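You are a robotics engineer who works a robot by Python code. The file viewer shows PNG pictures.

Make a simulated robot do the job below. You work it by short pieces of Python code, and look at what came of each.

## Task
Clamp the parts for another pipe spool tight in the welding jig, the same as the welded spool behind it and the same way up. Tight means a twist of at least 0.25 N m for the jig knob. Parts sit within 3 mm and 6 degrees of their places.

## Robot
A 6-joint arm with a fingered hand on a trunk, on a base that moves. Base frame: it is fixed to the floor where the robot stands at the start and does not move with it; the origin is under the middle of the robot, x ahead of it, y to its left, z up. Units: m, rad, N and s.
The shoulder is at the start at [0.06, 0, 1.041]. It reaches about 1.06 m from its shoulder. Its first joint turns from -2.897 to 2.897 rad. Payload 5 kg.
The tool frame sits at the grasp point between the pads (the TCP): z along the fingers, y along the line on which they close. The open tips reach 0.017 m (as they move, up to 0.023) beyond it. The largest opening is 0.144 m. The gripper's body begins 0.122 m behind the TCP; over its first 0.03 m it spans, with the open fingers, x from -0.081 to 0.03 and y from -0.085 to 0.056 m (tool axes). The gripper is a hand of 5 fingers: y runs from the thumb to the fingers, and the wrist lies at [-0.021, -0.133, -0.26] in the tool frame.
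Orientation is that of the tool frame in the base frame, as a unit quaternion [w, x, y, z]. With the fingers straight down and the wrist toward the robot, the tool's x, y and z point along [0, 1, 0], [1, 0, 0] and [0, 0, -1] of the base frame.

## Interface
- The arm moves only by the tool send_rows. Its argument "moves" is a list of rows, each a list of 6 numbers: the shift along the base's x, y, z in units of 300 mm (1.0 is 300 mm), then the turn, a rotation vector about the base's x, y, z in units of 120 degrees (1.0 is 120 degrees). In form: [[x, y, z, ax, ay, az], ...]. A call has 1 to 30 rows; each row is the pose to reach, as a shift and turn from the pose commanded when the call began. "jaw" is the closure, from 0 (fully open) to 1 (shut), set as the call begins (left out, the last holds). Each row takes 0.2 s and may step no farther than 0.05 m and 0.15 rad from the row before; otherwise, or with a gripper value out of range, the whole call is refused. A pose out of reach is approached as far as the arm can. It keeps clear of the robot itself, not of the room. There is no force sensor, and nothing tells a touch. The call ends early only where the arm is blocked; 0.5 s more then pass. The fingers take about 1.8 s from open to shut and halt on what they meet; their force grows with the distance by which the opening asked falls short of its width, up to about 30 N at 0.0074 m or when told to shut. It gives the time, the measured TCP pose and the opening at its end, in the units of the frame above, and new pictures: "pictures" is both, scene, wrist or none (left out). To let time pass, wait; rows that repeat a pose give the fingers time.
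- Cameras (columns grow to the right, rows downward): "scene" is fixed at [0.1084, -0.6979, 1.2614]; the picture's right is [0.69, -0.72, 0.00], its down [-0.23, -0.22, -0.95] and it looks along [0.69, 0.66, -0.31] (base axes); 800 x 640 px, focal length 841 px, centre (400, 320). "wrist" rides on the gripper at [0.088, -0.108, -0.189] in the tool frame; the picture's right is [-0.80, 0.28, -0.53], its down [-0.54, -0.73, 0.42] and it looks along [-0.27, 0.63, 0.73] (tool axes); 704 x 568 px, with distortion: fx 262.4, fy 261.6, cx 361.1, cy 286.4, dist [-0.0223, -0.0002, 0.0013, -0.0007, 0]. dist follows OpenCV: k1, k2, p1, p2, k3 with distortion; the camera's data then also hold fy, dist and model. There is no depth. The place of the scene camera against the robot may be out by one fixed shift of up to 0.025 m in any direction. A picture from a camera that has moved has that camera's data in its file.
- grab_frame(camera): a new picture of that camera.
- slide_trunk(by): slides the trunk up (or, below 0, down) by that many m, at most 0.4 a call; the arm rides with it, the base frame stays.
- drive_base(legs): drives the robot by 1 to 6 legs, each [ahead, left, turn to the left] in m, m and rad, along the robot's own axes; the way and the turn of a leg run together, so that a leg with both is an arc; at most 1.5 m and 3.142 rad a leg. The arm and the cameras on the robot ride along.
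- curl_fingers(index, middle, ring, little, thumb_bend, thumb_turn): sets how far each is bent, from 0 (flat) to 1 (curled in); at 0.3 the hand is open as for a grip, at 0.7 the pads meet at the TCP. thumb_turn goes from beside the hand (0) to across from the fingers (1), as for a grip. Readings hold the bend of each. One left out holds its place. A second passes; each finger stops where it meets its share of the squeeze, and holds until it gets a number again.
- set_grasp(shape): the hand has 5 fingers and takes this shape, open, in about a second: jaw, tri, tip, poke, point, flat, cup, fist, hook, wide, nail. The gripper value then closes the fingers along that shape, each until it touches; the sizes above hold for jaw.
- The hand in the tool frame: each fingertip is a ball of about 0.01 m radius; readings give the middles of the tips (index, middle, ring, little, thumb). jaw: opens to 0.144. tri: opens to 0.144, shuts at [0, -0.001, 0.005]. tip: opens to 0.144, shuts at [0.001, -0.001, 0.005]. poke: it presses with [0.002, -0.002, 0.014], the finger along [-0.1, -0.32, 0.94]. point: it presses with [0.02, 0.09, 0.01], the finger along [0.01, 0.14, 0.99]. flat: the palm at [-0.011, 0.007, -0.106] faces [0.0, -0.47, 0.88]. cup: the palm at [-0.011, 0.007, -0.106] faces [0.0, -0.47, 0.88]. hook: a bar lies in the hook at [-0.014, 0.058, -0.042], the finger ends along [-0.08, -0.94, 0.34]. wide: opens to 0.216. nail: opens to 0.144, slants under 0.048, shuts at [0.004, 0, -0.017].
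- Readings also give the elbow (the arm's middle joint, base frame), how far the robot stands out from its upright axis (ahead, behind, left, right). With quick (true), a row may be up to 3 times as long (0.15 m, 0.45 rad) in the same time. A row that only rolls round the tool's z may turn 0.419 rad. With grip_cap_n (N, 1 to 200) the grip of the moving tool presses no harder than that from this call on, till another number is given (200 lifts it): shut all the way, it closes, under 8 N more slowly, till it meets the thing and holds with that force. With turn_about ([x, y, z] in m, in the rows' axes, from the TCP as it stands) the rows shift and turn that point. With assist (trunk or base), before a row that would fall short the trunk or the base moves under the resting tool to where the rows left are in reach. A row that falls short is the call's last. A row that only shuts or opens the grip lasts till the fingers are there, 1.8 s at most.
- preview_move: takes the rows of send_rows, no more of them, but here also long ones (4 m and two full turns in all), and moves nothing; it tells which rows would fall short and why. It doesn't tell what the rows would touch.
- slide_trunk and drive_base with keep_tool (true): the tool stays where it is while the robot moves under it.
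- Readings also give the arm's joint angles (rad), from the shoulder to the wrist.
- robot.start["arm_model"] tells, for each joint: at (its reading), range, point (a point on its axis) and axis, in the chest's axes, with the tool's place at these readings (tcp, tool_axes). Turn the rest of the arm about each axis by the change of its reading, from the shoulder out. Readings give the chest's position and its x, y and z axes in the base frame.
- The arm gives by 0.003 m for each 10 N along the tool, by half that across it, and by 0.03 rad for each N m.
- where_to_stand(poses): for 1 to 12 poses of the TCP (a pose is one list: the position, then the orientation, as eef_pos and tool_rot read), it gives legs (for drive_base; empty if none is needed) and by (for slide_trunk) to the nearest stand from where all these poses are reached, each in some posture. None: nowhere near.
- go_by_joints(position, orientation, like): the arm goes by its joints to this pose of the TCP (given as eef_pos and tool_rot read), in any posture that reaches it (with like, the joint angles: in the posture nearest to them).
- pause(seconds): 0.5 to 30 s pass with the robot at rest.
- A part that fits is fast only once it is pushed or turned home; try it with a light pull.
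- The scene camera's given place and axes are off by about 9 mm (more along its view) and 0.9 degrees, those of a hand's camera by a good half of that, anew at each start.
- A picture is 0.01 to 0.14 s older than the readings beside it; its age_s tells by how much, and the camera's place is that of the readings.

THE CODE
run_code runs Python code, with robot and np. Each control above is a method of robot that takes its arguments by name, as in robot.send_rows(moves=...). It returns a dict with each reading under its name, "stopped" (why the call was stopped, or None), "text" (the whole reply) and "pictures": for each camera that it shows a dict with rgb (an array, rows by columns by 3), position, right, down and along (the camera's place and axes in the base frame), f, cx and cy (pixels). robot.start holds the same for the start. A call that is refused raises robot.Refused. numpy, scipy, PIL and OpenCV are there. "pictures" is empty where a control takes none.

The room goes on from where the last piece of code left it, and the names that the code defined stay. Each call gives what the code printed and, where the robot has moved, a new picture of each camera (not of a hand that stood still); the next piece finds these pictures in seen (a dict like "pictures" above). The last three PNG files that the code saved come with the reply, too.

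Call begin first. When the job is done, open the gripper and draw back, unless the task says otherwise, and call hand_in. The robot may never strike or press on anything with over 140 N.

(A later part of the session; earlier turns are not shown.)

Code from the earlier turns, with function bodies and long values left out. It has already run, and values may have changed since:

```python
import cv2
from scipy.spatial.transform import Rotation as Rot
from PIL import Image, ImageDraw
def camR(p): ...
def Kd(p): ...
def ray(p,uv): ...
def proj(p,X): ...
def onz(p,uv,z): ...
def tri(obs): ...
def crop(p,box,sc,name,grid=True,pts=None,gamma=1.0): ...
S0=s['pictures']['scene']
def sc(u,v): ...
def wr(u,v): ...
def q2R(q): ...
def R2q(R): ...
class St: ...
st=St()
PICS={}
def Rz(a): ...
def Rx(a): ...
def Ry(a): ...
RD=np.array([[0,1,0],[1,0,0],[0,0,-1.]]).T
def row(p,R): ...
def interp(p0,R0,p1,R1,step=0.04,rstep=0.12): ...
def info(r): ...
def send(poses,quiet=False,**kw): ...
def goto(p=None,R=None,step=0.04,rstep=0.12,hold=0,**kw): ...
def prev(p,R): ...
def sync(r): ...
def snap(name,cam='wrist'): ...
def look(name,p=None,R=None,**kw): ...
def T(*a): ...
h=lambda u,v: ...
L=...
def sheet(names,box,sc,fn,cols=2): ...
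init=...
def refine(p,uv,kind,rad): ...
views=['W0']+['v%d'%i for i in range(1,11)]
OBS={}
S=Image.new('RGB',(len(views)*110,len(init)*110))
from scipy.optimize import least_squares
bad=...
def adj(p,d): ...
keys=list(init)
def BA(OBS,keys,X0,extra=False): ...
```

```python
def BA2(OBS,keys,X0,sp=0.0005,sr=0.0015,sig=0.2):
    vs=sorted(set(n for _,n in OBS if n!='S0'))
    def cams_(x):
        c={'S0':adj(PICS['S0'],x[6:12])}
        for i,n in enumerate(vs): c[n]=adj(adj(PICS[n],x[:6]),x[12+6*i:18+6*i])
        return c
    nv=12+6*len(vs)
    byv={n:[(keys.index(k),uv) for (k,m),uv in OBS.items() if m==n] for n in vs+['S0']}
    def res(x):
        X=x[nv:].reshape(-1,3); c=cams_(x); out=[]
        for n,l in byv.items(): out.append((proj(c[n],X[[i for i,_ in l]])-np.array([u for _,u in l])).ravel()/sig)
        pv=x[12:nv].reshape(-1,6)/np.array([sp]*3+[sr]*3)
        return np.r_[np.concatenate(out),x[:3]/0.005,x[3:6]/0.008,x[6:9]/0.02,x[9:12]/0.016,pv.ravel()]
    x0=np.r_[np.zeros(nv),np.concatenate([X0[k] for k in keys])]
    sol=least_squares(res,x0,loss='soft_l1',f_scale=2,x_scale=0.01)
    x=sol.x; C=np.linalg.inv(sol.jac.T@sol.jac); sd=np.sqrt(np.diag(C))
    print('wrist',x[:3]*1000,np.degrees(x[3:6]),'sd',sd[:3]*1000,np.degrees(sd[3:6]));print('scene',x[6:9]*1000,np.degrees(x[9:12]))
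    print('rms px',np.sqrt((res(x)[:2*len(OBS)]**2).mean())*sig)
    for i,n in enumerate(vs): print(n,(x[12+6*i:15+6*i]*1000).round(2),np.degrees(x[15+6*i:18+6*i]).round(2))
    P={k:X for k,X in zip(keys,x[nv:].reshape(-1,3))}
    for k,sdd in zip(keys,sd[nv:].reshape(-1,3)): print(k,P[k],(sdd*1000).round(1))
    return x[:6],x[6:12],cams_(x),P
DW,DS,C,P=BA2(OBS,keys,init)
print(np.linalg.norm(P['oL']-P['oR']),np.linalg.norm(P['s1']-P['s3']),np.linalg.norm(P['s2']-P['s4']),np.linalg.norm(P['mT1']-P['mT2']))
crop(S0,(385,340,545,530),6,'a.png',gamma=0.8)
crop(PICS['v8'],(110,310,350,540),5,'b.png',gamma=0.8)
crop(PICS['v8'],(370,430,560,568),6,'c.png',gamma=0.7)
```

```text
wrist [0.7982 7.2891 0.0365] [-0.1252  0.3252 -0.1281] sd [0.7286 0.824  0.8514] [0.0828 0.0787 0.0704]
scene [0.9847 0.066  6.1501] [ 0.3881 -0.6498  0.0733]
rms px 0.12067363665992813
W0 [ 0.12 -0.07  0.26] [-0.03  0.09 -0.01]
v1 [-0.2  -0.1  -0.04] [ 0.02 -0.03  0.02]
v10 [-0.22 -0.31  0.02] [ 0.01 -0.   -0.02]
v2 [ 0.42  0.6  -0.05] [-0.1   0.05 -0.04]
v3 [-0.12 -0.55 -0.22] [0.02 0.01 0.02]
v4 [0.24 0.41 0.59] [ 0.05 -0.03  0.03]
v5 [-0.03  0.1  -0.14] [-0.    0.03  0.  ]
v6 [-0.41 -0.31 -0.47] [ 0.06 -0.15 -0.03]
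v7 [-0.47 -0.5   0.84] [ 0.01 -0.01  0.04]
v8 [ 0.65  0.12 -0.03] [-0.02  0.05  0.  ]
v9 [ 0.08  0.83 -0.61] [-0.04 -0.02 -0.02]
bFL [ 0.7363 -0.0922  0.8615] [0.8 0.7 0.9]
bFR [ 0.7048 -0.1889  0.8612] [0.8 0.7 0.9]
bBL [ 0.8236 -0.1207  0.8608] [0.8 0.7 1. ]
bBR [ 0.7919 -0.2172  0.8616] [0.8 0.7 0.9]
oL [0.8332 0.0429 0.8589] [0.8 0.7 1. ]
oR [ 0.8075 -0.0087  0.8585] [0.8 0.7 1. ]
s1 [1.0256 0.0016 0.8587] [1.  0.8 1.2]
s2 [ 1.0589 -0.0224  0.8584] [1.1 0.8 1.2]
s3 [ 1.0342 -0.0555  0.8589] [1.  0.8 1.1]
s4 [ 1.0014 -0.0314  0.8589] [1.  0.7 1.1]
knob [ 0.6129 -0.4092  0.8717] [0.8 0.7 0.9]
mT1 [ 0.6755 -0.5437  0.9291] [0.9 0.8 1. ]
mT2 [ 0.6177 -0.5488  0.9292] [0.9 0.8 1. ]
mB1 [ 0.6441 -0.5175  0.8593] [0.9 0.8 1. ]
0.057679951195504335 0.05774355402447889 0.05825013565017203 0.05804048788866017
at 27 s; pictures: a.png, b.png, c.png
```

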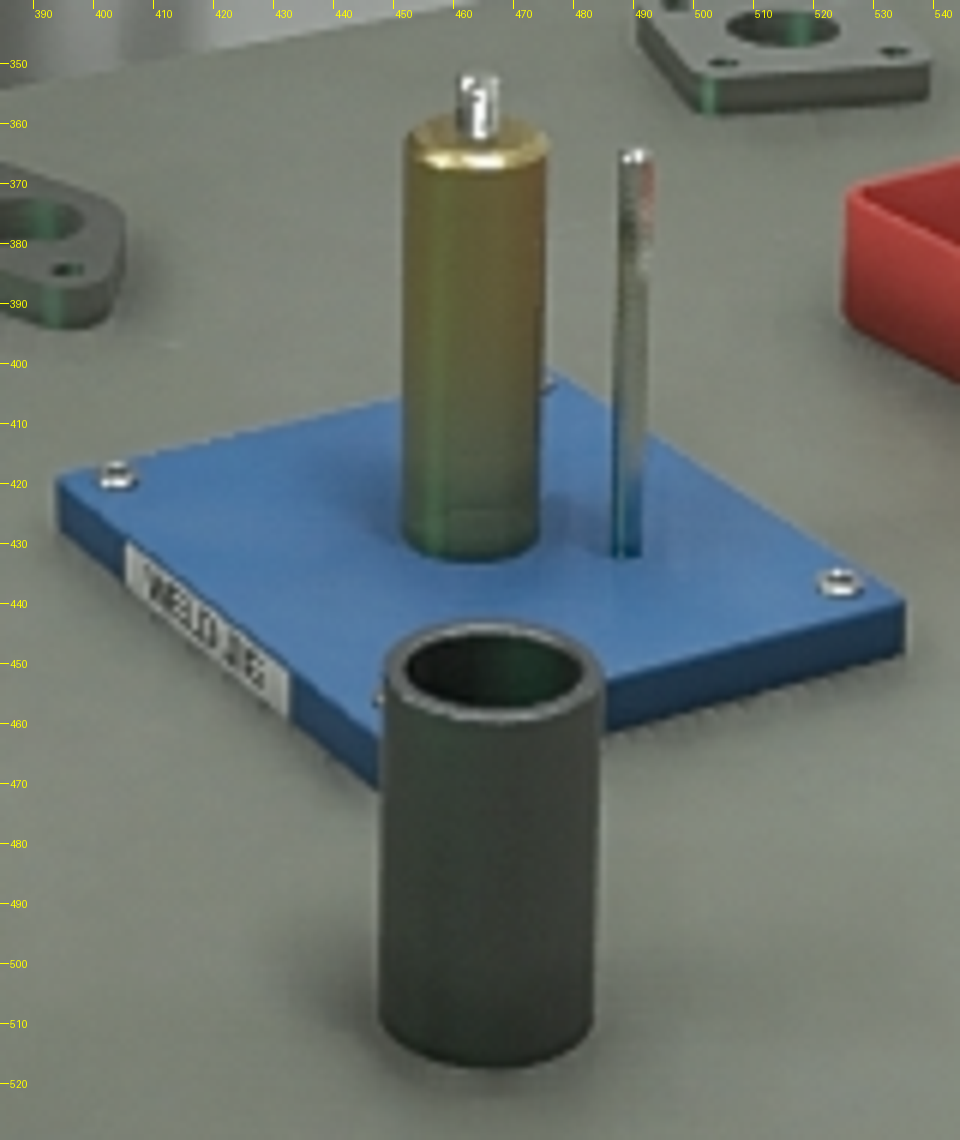

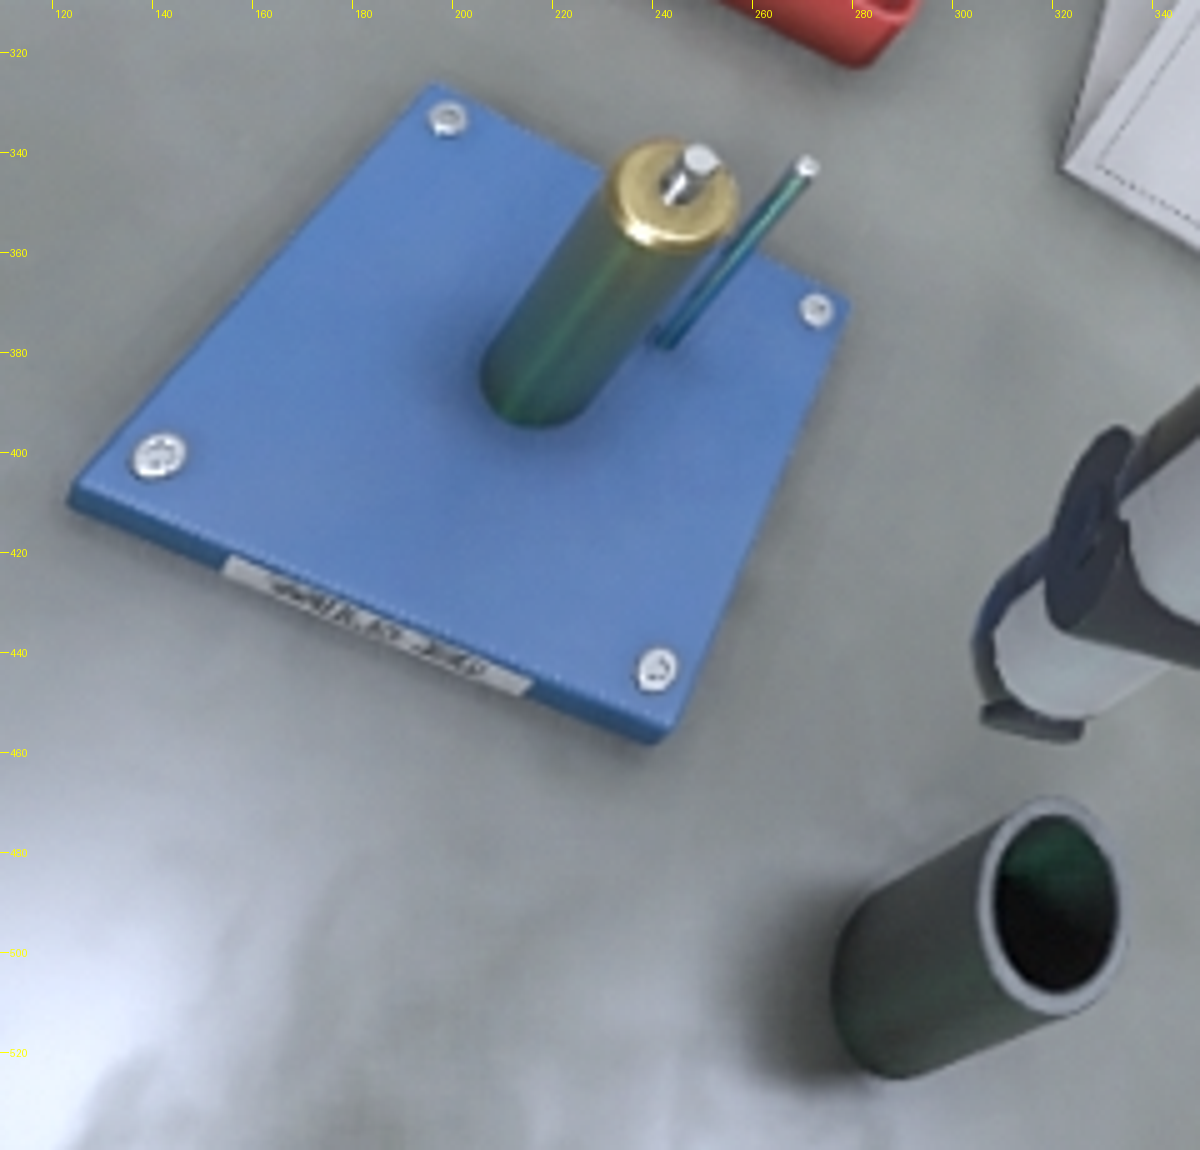

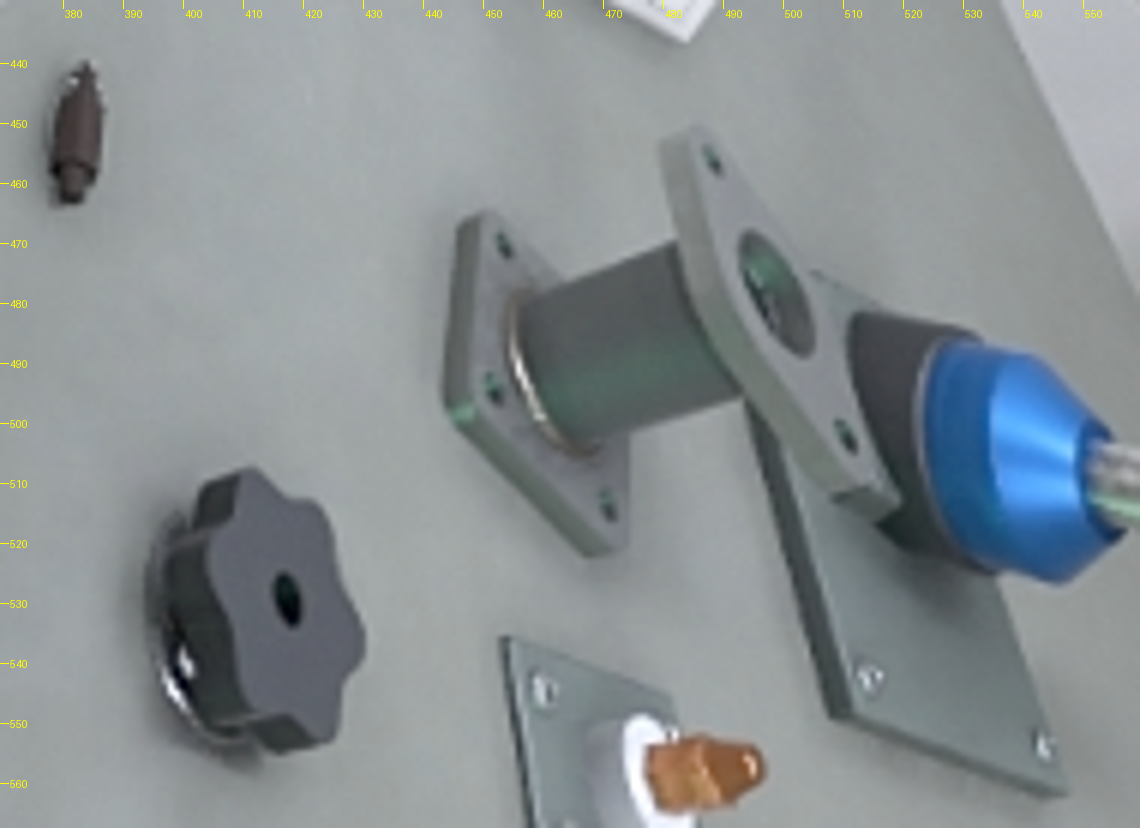

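```python
from scipy.ndimage import map_coordinates, gaussian_filter
def cam(n):
    if n in C: return C[n]
    p=PICS[n]
    if p['f']>500:
        q=dict(C['S0']); q['rgb']=p['rgb']; return q
    return adj(p,DW)
def circ(c,r,a0=0,a1=360,n=36,R=None):
    a=np.radians(np.linspace(a0,a1,n)); L=np.c_[r*np.cos(a),r*np.sin(a),0*a]
    return np.array(c)+(L if R is None else L@R.T)
def az(c,p,R=None):
    d=p['position']-np.array(c)
    if R is not None: d=R.T@d
    return np.degrees(np.arctan2(d[1],d[0])), np.hypot(d[0],d[1])
def front(c,r,p,n=16,half=80,R=None):
    a,_=az(c,p,R); return circ(c,r,a-half,a+half,n,R)
def back(c,r,p,n=16,half=80,R=None):
    a,_=az(c,p,R); return circ(c,r,a+180-half,a+180+half,n,R)
def sil(c,r,z0,z1,p,n=14,R=None,sides=(1,-1)):
    a,d=az(c,p,R); b=np.degrees(np.arccos(min(r/d,1))); out=[]
    for sg in sides:
        t=np.radians(a+sg*b); L=np.c_[np.full(n,r*np.cos(t)),np.full(n,r*np.sin(t)),np.linspace(z0,z1,n)]
        out.append(np.array(c)+(L if R is None else L@R.T))
    return out
def seg(a,b,n=10): return np.linspace(np.array(a,float),np.array(b,float),n)
def pn(p,cur):
    uv=proj(p,cur); t=np.gradient(uv,axis=0); t/=np.linalg.norm(t,axis=1,keepdims=True)+1e-12
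    return uv,np.c_[-t[:,1],t[:,0]]
def edges(p,uv,nr,w):
    if '_g' not in p or p.get('_gid')!=id(p['rgb']):
        p['_g']=gaussian_filter(np.sqrt(p['rgb'].astype(np.float32)+4)*16,(0.5,0.5,0)); p['_gid']=id(p['rgb'])
    g=p['_g']; s_=np.arange(-w-0.5,w+0.51,0.25); tg=np.c_[nr[:,1],-nr[:,0]]
    val=0
    for o in (-0.7,0,0.7):
        Q=uv[:,None]+nr[:,None]*s_[None,:,None]+tg[:,None]*o
        val=val+np.stack([map_coordinates(g[...,c],[Q[...,1],Q[...,0]],order=1,mode='nearest') for c in range(3)],-1)/3
    d=np.linalg.norm(val[:,4:]-val[:,:-4],axis=2); ss=s_[2:-2]
    i=(d*np.exp(-0.5*(ss/(1.2*w))**2)).argmax(1); ok=(i>0)&(i<len(ss)-1)
    m=d[np.arange(len(i)),i]; wt=np.clip(d-0.6*m[:,None],0,None)*(np.abs(ss[None]-ss[i][:,None])<=1.0)
    off=(wt*ss).sum(1)/(wt.sum(1)+1e-9)
    H,W=g.shape[:2]; ok&=(m>5)&(uv[:,0]>3)&(uv[:,0]<W-3)&(uv[:,1]>3)&(uv[:,1]<H-3)
    return uv+nr*off[:,None],ok*np.clip(m/20,0,1)
def fit(model,x0,names,ws=(3,2,1.5,1.2),prior=None,mask=None,verbose=True):
    x=np.array(x0,float); cs=[cam(n) if isinstance(n,str) else n for n in names]
    for w in ws:
        tg=[]
        for p in cs:
            l=[pn(p,c) for c in model(x,p)]; uv=np.concatenate([a for a,_ in l]); nr=np.concatenate([b for _,b in l])
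            e,wt=edges(p,uv,nr,w)
            if mask is not None: wt=wt*mask(p,uv)
            tg.append((e,nr,wt))
        def res(y):
            o=[((proj(p,np.concatenate(model(y,p)))-e)*nr).sum(1)*wt for p,(e,nr,wt) in zip(cs,tg)]
            if prior is not None: o.append((y-np.array(x0))/np.array(prior)*0.3)
            return np.concatenate(o)
        sol=least_squares(res,x,loss='cauchy',f_scale=0.35,x_scale=0.001,diff_step=None); x=sol.x
    if verbose:
        r_=res(x); print('fit',x,'med|r|',np.median(np.abs(r_[r_!=0])).round(2),'n',(r_!=0).sum())
    return x
def show(model,x,names,fn,size=380,cols=4,gamma=0.8,pad=8):
    ims=[]
    for n in names:
        p=cam(n) if isinstance(n,str) else n; uv=proj(p,np.concatenate(model(x,p))); c=(uv.min(0)+uv.max(0))/2; hw=int((uv.max(0)-uv.min(0)).max()/2+pad)
        c=c.astype(int); im=crop(p,(c[0]-hw,c[1]-hw,c[0]+hw,c[1]+hw),size/(2*hw),None,grid=False,pts=uv,gamma=gamma)
        if isinstance(n,str): ImageDraw.Draw(im).text((2,2),n,fill=(255,255,0))
        ims.append(im)
    cols=min(cols,len(ims)); S=Image.new('RGB',(size*cols,size*((len(ims)+cols-1)//cols)))
    for i,im in enumerate(ims): S.paste(im,((i%cols)*size,(i//cols)*size))
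    S.save(fn)
def TC(*a): return tri([(cam(a[i]),np.array(a[i+1],float)) for i in range(0,len(a),2)])
stud=TC('S0',(464.2,352.7),'v8',(249.3,341.3),'v3',h(376,405),'v2',h(42,182));print(stud)
pin=TC('S0',(490.3,365),'v8',(271,342.7),'v3',h(429,422),'v2',h(129,216));print(pin)
lp=TC('S0',(466.7,451.3),'v8',(320.5,490.3),'v3',h(489,652));print(lp)
sp_=TC('v2',h(321,64),'v3',h(492,203),'S0',(621,329.5),'v6',h(483,284));print(sp_)
def m_pipe(x,p): # cx,cy,ztop,zbot,ro,ri
    return [circ([x[0],x[1],x[2]],x[4]),circ([x[0],x[1],x[2]],x[5]),front([x[0],x[1],x[3]],x[4],p)]+sil([x[0],x[1],0],x[4],x[3]+.003,x[2]-.003,p)
N=['S0','v2','v3','v8','v9','v10']
xl=fit(m_pipe,[*lp[0],0.85,0.016,0.013],N); show(m_pipe,xl,N,'a.png',cols=3)
xs=fit(m_pipe,[*sp_[0],0.85,0.016,0.013],['S0','v4','v6','v7','v9'])
def m_post(x,p): # cx,cy,r,zbase,px,py,pr
    return sil([x[0],x[1],0],x[2],0.864,0.925,p)+[front([x[0],x[1],x[3]],x[2],p)]+sil([x[4],x[5],0],x[6],0.864,0.93,p)
N=['S0','v2','v3','v8','v4','v10']
xp=fit(m_post,[*stud[0][:2],0.012,0.86,*pin[0][:2],0.0025],N,ws=(2,1.5,1.2,1)); show(m_post,xp,N,'b.png',cols=3,pad=16)
print(np.hypot(xp[4]-xp[0],xp[5]-xp[1]),np.degrees(np.arctan2(xp[5]-xp[1],xp[4]-xp[0])))
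```

```text
(array([ 0.7644, -0.1548,  0.9492]), [array([ 0.3, -0. ]), array([-0.1,  0.3]), array([-0.4,  0.3]), array([ 0.2, -0.7])])
(array([ 0.7769, -0.1808,  0.9383]), [array([0.3, 0.1]), array([-0.2,  0.7]), array([-0. , -0.4]), array([-0.3, -0.4])])
(array([ 0.6524, -0.2528,  0.9078]), [array([0.2, 0. ]), array([ 0.2, -0.2]), array([-0.3,  0.1])])
(array([ 1.1104, -0.1462,  0.8882]), [array([-0.3,  0.1]), array([ 0.2, -0.3]), array([0. , 0.3]), array([ 0.1, -0.1])])
fit [ 0.6524 -0.2527  0.9081  0.8487  0.0167  0.0135] med|r| 0.15 n 645
fit [ 1.1095 -0.1469  0.8884  0.849   0.0165  0.0131] med|r| 0.17 n 505
fit [ 0.7643 -0.1548  0.0127  0.8605  0.7772 -0.1806  0.0029] med|r| 0.1 n 418
0.028898461815089035 -63.374833201402545
at 27 s; pictures: a.png, b.png
```

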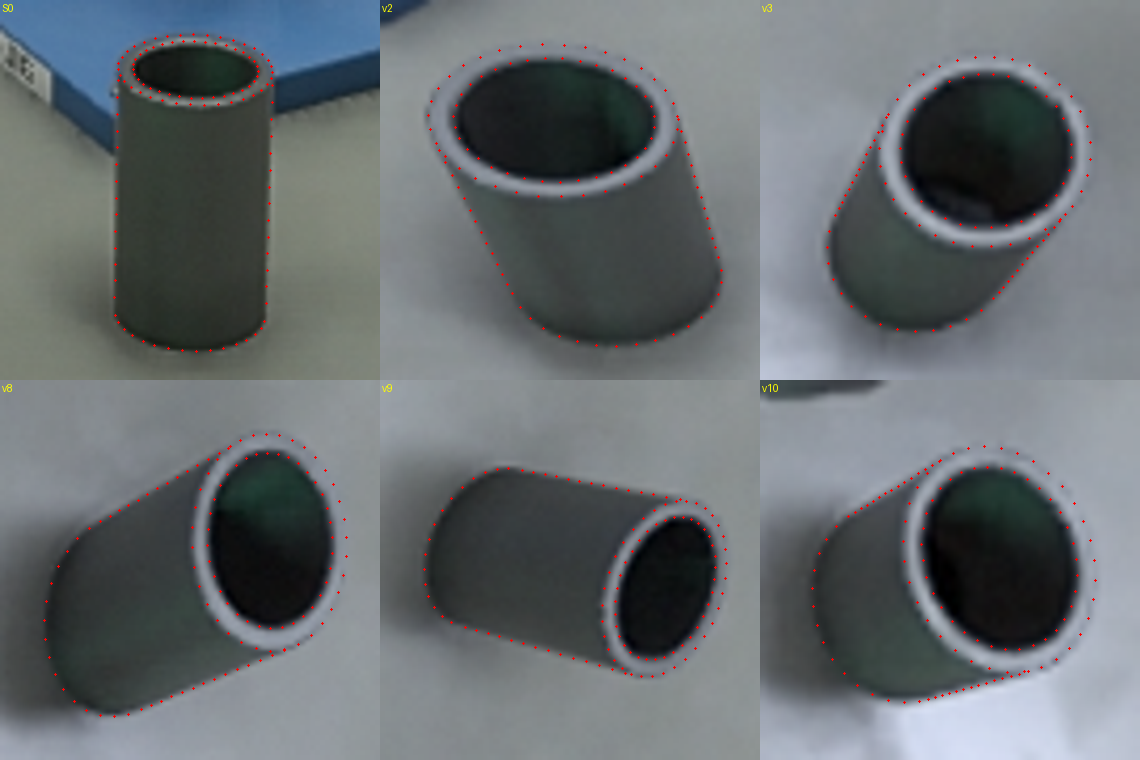

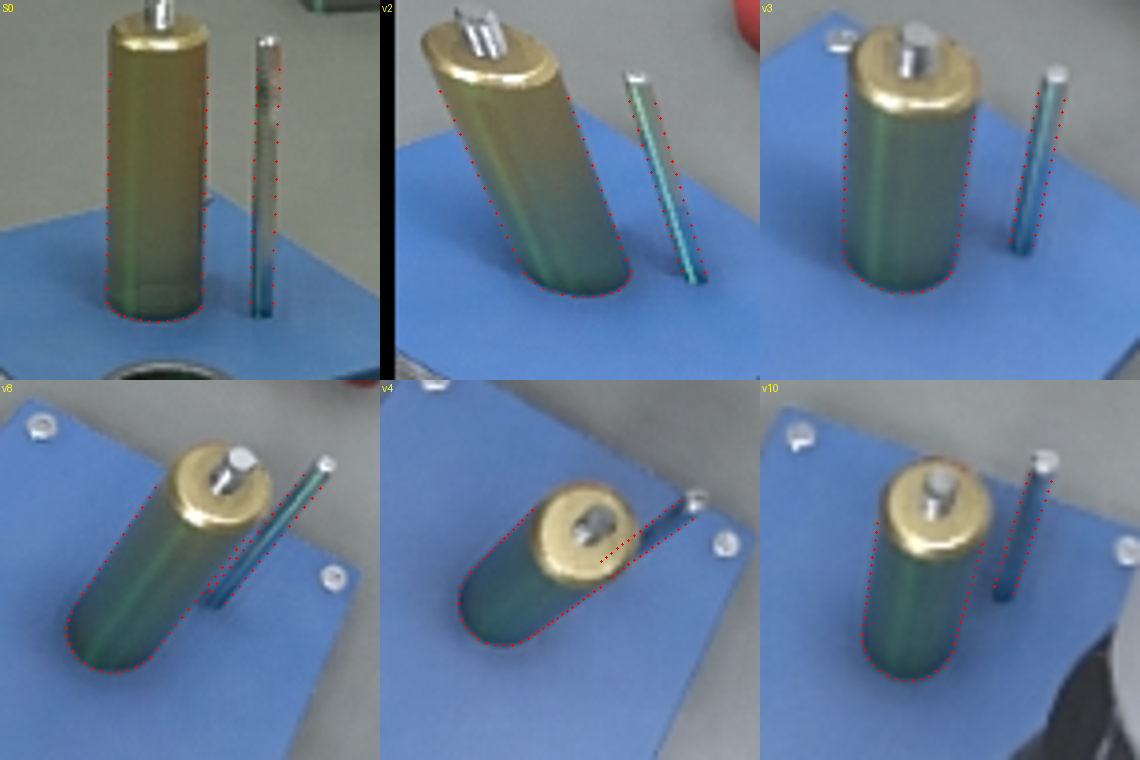

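```python
def rz(a): return np.array([[np.cos(a),-np.sin(a),0],[np.sin(a),np.cos(a),0],[0,0,1.]])
def sq_curves(c,R,hs,rb,rh,bc=0.029):
    # local x through a bolt hole; origin at top face centre
    out=[circ(c,rb,R=R)]
    for k in range(4):
        Rk=R@rz(k*np.pi/2); out.append(circ(c+Rk@[bc,0,0],rh,n=11,R=R))
        Re=R@rz(k*np.pi/2+np.pi/4); out.append(seg(c+Re@[hs,-hs+.006,0],c+Re@[hs,hs-.006,0],14))
    return out
def m_sq(x,p): return sq_curves(np.array(x[:3]),rz(x[3]*20),x[4],x[5],x[6])
c=(P['s1']+P['s2']+P['s3']+P['s4'])/4; d=P['s3']-P['s1']; a=np.arctan2(d[1],d[0])
N=['v4','v6','v7','v9','v3','S0']
xsq=fit(m_sq,[*c,a/20,0.028,0.0135,0.0035],N,ws=(2,1.5,1.2,1)); show(m_sq,xsq,N,'a.png',cols=3); print('sq ang',np.degrees(xsq[3]*20))
def ov_curves(c,R,r1,r2,rb,rh,bc=0.029):
    out=[circ(c,rb,R=R)]; b=np.degrees(np.arccos((r1-r2)/bc))
    for k in range(2):
        Rk=R@rz(k*np.pi); e=c+Rk@[bc,0,0]; out.append(circ(e,rh,n=11,R=R)); out.append(circ(e,r2,-b,b,9,Rk)); out.append(circ(c,r1,b,180-b,9,Rk))
        for sg in(1,-1):
            u=Rk@[np.cos(np.radians(b)),sg*np.sin(np.radians(b)),0]; out.append(seg(c+u*r1,e+u*r2,9))
    return out
def m_ov(x,p): return ov_curves(np.array(x[:3]),rz(x[3]*20),x[4],x[5],x[6],x[7])
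c=(P['oL']+P['oR'])/2; d=P['oR']-P['oL']; a=np.arctan2(d[1],d[0])
N=['v4','v6','v7','v5','v8','S0']
xov=fit(m_ov,[*c,a/20,0.02,0.009,0.0135,0.0035],N,ws=(2,1.5,1.2,1)); show(m_ov,xov,N,'b.png',cols=3); print('ov ang',np.degrees(xov[3]*20))
def kn_outline(c,R,r0,amp,n=73):
    a=np.linspace(0,2*np.pi,n); r=r0+amp*np.cos(6*a); return c+np.c_[r*np.cos(a),r*np.sin(a),0*a]@R.T
def m_kn(x,p): return [kn_outline(np.array(x[:3]),rz(x[3]*20),x[4],x[5]),circ(x[:3],x[6],n=11)]
N=['v1','v2','v10','v8','v4','S0']
best=None
for a0 in (0,20,40):
    xk=fit(m_kn,[*P['knob'],np.radians(a0)/20,0.019,0.001,0.003],N,ws=(2,2,1.5,1.2,1));print(np.degrees(xk[3]*20))
show(m_kn,xk,N,'c.png',cols=3,gamma=0.6,pad=14)
mc=(P['mT1']+P['mT2'])/2; d1=P['mT1']-mc; d2=P['mB1']-mc
print('sample angles',np.degrees(np.arctan2(d1[1],d1[0])),np.degrees(np.arctan2(d2[1],d2[0])),np.hypot(*d2[:2]))
```

```text
fit [ 1.0302 -0.027   0.8584 -0.0708  0.0292  0.0132  0.0033] med|r| 0.1 n 795
sq ang -81.10128984659984
code13:15: RuntimeWarning: invalid value encountered in arccos
  out=[circ(c,rb,R=R)]; b=np.degrees(np.arccos((r1-r2)/bc))
fit [ 0.8204  0.0169  0.8584 -0.1019  0.0221  0.0091  0.0133  0.0033] med|r| 0.12 n 771
ov ang -116.76390781194209
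fit [ 0.6131 -0.4092  0.8713  0.0056  0.0198  0.002   0.0038] med|r| 0.11 n 493
6.3628749822500925
fit [ 0.6131 -0.4092  0.8713  0.0056  0.0199  0.002   0.0038] med|r| 0.11 n 493
6.393587747574098
fit [ 0.6131 -0.4092  0.8713  0.0317  0.0198 -0.002   0.0038] med|r| 0.11 n 493
36.35871385098647
sample angles 5.015937729230963 95.03160400515137 0.028829695419756492
at 27 s; pictures: a.png, b.png, c.png
```

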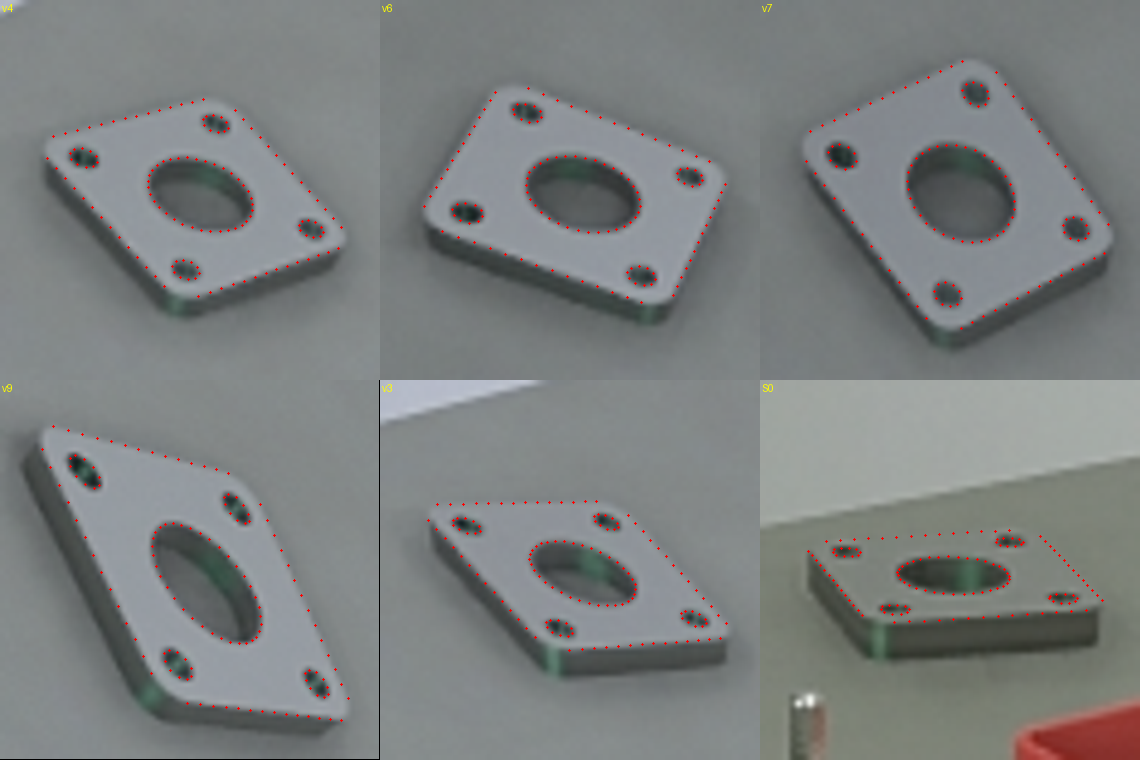

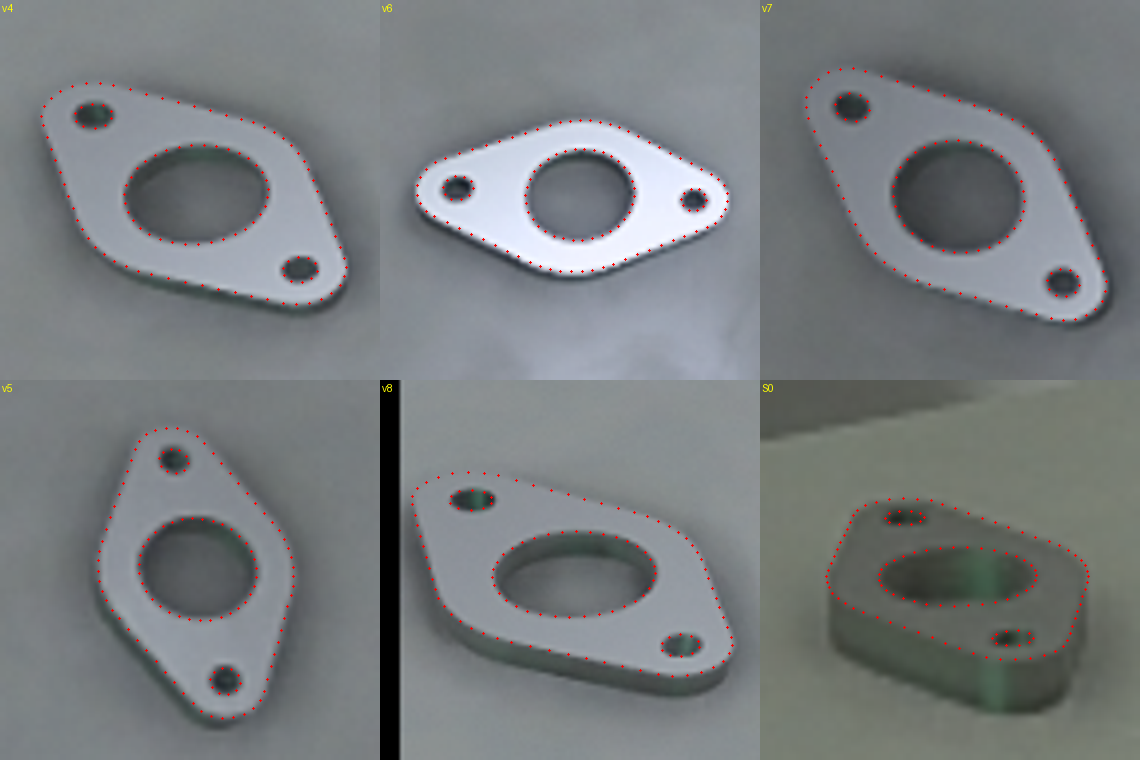

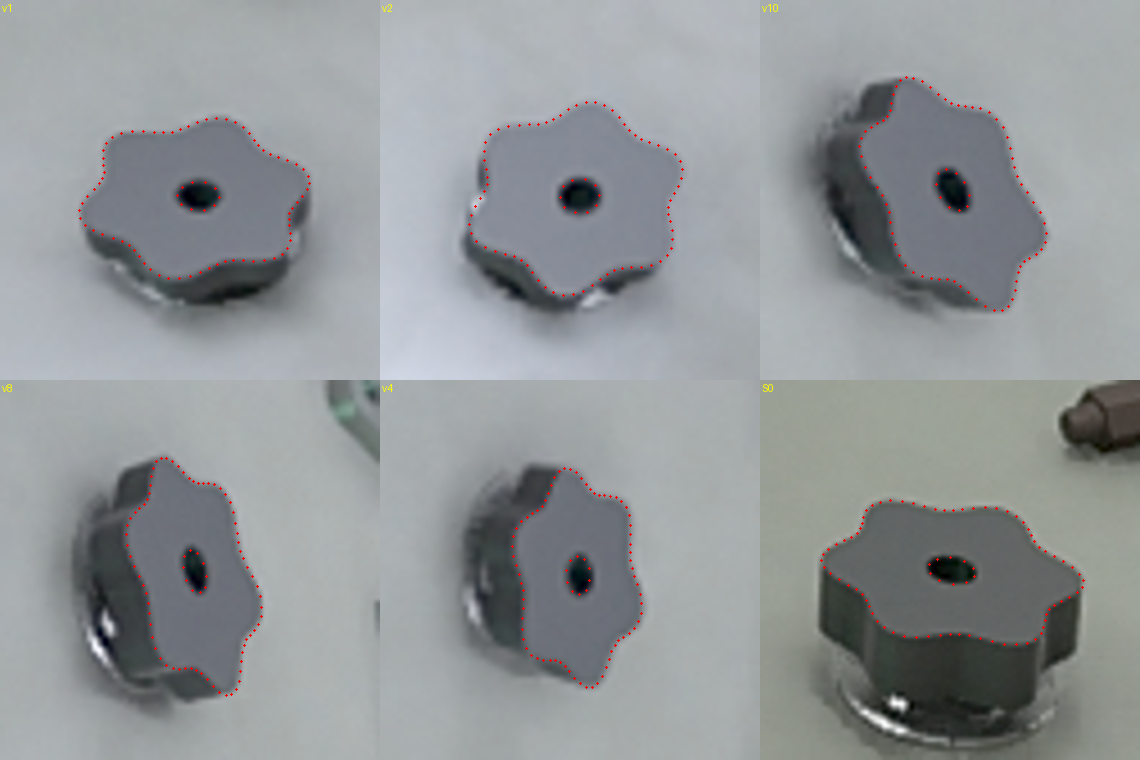

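```python
goto([0.62,-0.25,1.10],Rz(-30)@RD)
goto([0.40,-0.42,1.17],Rz(-46)@RD)
SW={}
for shape in ('tri','nail'):
    r=robot.set_grasp(shape=shape); SW[shape]=[]
    print(shape, r['width'], r['bend'])
    for j in (0.3,0.45,0.55,0.62,0.7,0.78):
        r=goto(jaw=j,hold=3,quiet=True); 
        ft=np.array(r['fingertips']); SW[shape].append((j,r['width'],ft,r['bend']))
        print(j,r['width'],r['bend'],(ft*1000).round(1).tolist())
        if j in(0.55,0.7): snap('%s%d'%(shape,j*100),'scene')
print([k for k in PICS])
sheet(['tri55','tri70','nail55','nail70'],(200,0,620,340),1.7,'a.png')
```

```text
t=28.8 pos [ 0.6208 -0.2472  1.0999] err mm [ 0.8  2.8 -0.1] rot err deg [ 0.06 -0.1  -0.25] w 0.144 stop None
t=30.9 pos [ 0.3979 -0.4214  1.1702] err mm [-2.1 -1.4  0.2] rot err deg [-0.11 -0.04  0.16] w 0.144 stop None
tri 0.1421 [0.31, 0.3, 0.94, 0.93, 0.31, 0.97]
0.3 0.1008 [0.42, 0.42, 0.95, 0.96, 0.42, 0.99] [[12.3, 59.5, 5.6], [-12.9, 60.9, 5.7], [-36.6, -9.3, -78.4], [-51.1, -11.7, -88.3], [-0.3, -62.0, 4.0]]
0.45 0.0795 [0.48, 0.48, 0.95, 0.96, 0.48, 1.0] [[11.8, 49.9, 6.0], [-12.5, 50.1, 5.0], [-35.0, -10.3, -77.8], [-51.1, -11.7, -88.3], [-0.4, -51.1, 4.4]]
0.55 0.0641 [0.52, 0.52, 0.95, 0.96, 0.52, 1.0] [[11.9, 42.0, 5.7], [-14.0, 43.2, 5.7], [-35.0, -10.3, -77.8], [-51.1, -11.7, -88.3], [0.2, -43.6, 4.6]]
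0.62 0.0545 [0.55, 0.55, 0.95, 0.96, 0.55, 1.0] [[12.6, 36.2, 5.4], [-13.0, 37.5, 4.7], [-35.0, -10.3, -77.8], [-52.4, -12.5, -86.6], [0.1, -39.0, 3.8]]
0.7 0.042 [0.57, 0.58, 0.95, 0.96, 0.58, 1.0] [[11.9, 32.2, 5.2], [-13.0, 31.9, 5.1], [-35.0, -10.3, -77.8], [-51.4, -12.2, -87.6], [0.5, -32.5, 3.8]]
0.78 0.0311 [0.61, 0.61, 0.95, 0.96, 0.61, 1.0] [[13.3, 25.5, 6.4], [-13.1, 26.1, 5.5], [-34.9, -10.3, -78.6], [-51.4, -12.2, -87.6], [-0.1, -26.5, 4.4]]
nail 0.134 [0.33, 0.92, 0.95, 0.96, 0.33, 0.98]
0.3 0.1049 [0.41, 0.93, 0.95, 0.96, 0.41, 0.99] [[-0.2, 61.4, 6.0], [-11.7, -5.1, -66.5], [-35.4, -9.9, -78.0], [-51.0, -12.7, -88.3], [-0.1, -61.7, 5.2]]
0.45 0.0794 [0.47, 0.93, 0.95, 0.96, 0.49, 1.0] [[0.0, 50.4, 6.1], [-11.7, -5.1, -66.5], [-35.4, -9.9, -78.0], [-53.2, -12.7, -86.9], [-0.3, -51.5, 4.6]]
0.55 0.0675 [0.67, 0.96, 0.98, 0.99, 0.56, 1.0] [[2.2, 26.2, -3.8], [-11.8, -5.0, -75.2], [-34.9, -10.0, -84.6], [-50.9, -9.7, -94.3], [1.6, -27.4, 0.4]]
0.62 0.0532 [0.61, 0.93, 0.95, 0.96, 0.45, 1.0] [[0.6, 37.8, -9.9], [-12.1, -5.6, -66.5], [-35.0, -9.7, -77.4], [-51.0, -12.1, -88.1], [1.0, -39.8, -12.6]]
0.7 0.0413 [0.69, 0.93, 0.95, 0.96, 0.48, 1.0] [[1.7, 31.8, -16.6], [-13.3, -5.0, -67.0], [-36.8, -10.1, -77.9], [-51.6, -12.0, -88.5], [1.9, -33.4, -19.1]]
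0.78 0.0305 [0.71, 0.93, 0.95, 0.96, 0.48, 1.0] [[2.7, 27.2, -16.3], [-12.2, -6.7, -66.1], [-34.8, -9.5, -78.0], [-50.9, -10.6, -88.9], [3.3, -27.3, -18.2]]
['v1', 'v2', 'v3', 'S0', 'W0', 'v4', 'v5', 'v6', 'v7', 'v7s', 'v8', 'v8s', 'v9', 'v9s', 'v10', 'v10s', 'tri55', 'tri70', 'nail55', 'nail70']
at 53 s; pictures: scene, wrist, a.png
```

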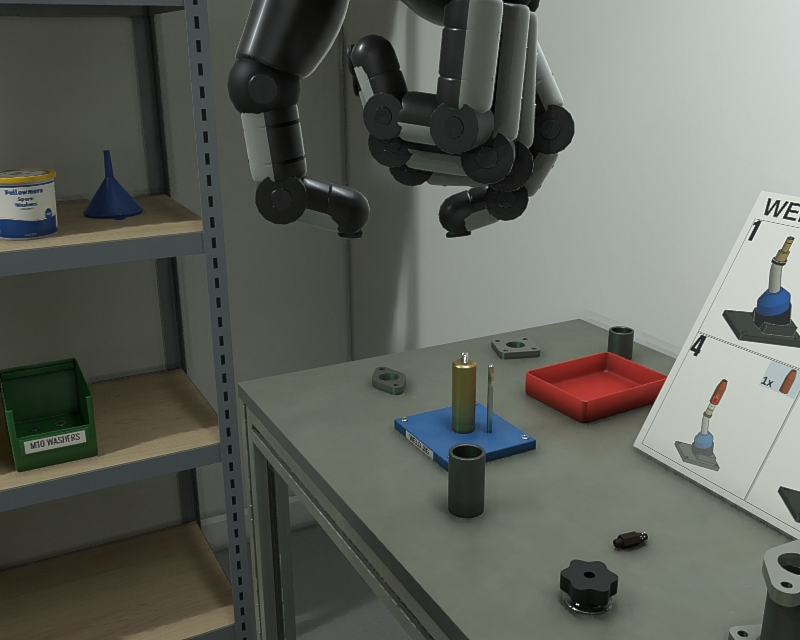

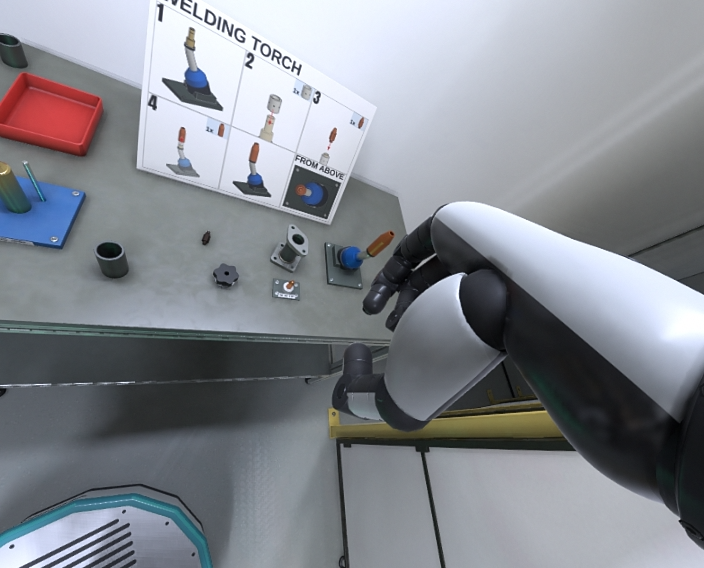

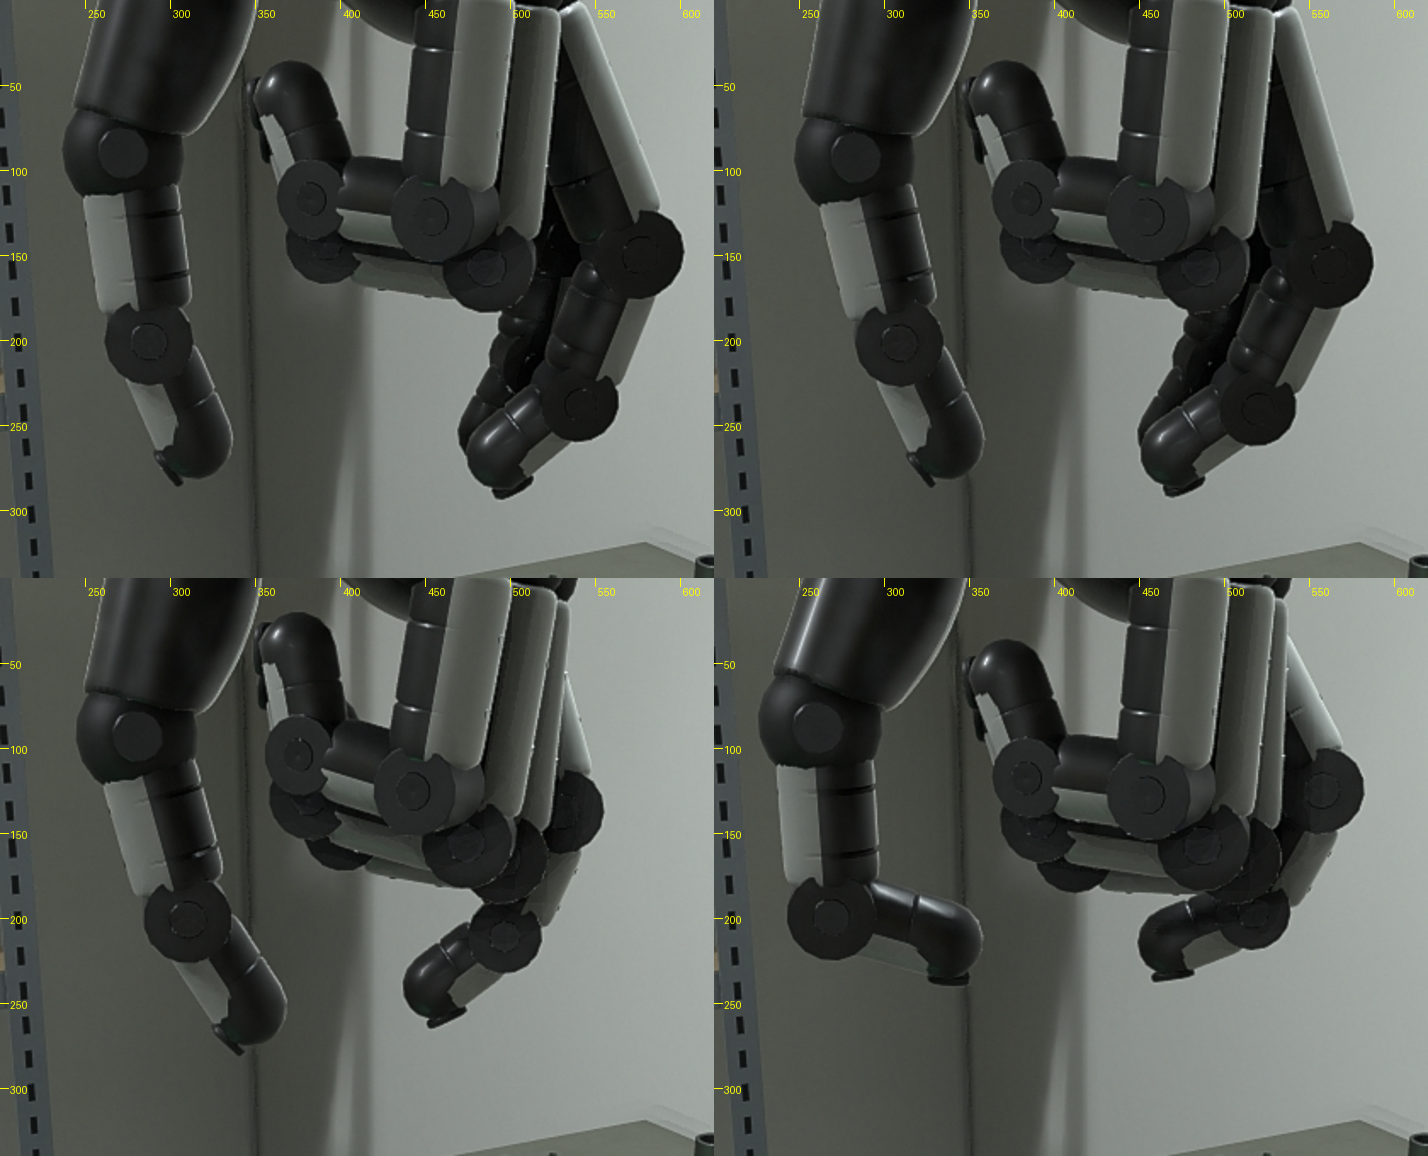

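```python
robot.set_grasp(shape='tri')
r=goto(jaw=0.58,hold=6); r=robot.pause(seconds=0.6); st.last=r
def toolpose(r): return np.array(r['eef_pos']),q2R(r['tool_rot'])
def tips(r):
    t,R=toolpose(r); return t+np.array(r['fingertips'])@R.T
snap('hs','scene'); snap('hw')
print(r['width'],r['fingertips'])
t,R=toolpose(r)
pts=[]
for f_ in (0,1,4):
    c=np.array(r['fingertips'][f_]); a=np.linspace(0,2*np.pi,25)
    pts+= [c]+list(c+0.01*np.c_[0*a,np.cos(a),np.sin(a)])
pts=t+np.array(pts)@R.T
crop(cam('hs'),(280,200,560,310),5,'a.png',pts=proj(cam('hs'),pts),gamma=0.55)
pts=[]
pw=cam('hw')
for c in tips(r)[[0,1,4]]:
    v=c-pw['position'];v/=np.linalg.norm(v);e1=np.cross(v,[0,0,1]);e1/=np.linalg.norm(e1);e2=np.cross(v,e1)
    pts+=[c]+list(c+0.01*(np.outer(np.cos(a),e1)+np.outer(np.sin(a),e2)))
crop(pw,(280,240,460,440),5,'b.png',pts=proj(pw,np.array(pts)),gamma=0.55)
print(robot.where_to_stand(poses=[[1.03,-0.027,0.866]+R2q(Rz(-36.1)@RD)])['text'])
```

```text
t=56.5 pos [ 0.3986 -0.4194  1.1691] err mm [-1.4  0.6 -0.9] rot err deg [-0.15  0.06  0.16] w 0.0591 stop None
0.0591 [[0.0122, 0.0399, 0.0058], [-0.0134, 0.0408, 0.0051], [-0.0348, -0.0095, -0.078], [-0.0522, -0.0124, -0.0883], [0.0006, -0.0418, 0.0037]]
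legs: [[0.3, 0.075, 0.0]]
by: 0.0
at 57 s; pictures: scene, wrist, a.png, b.png
```

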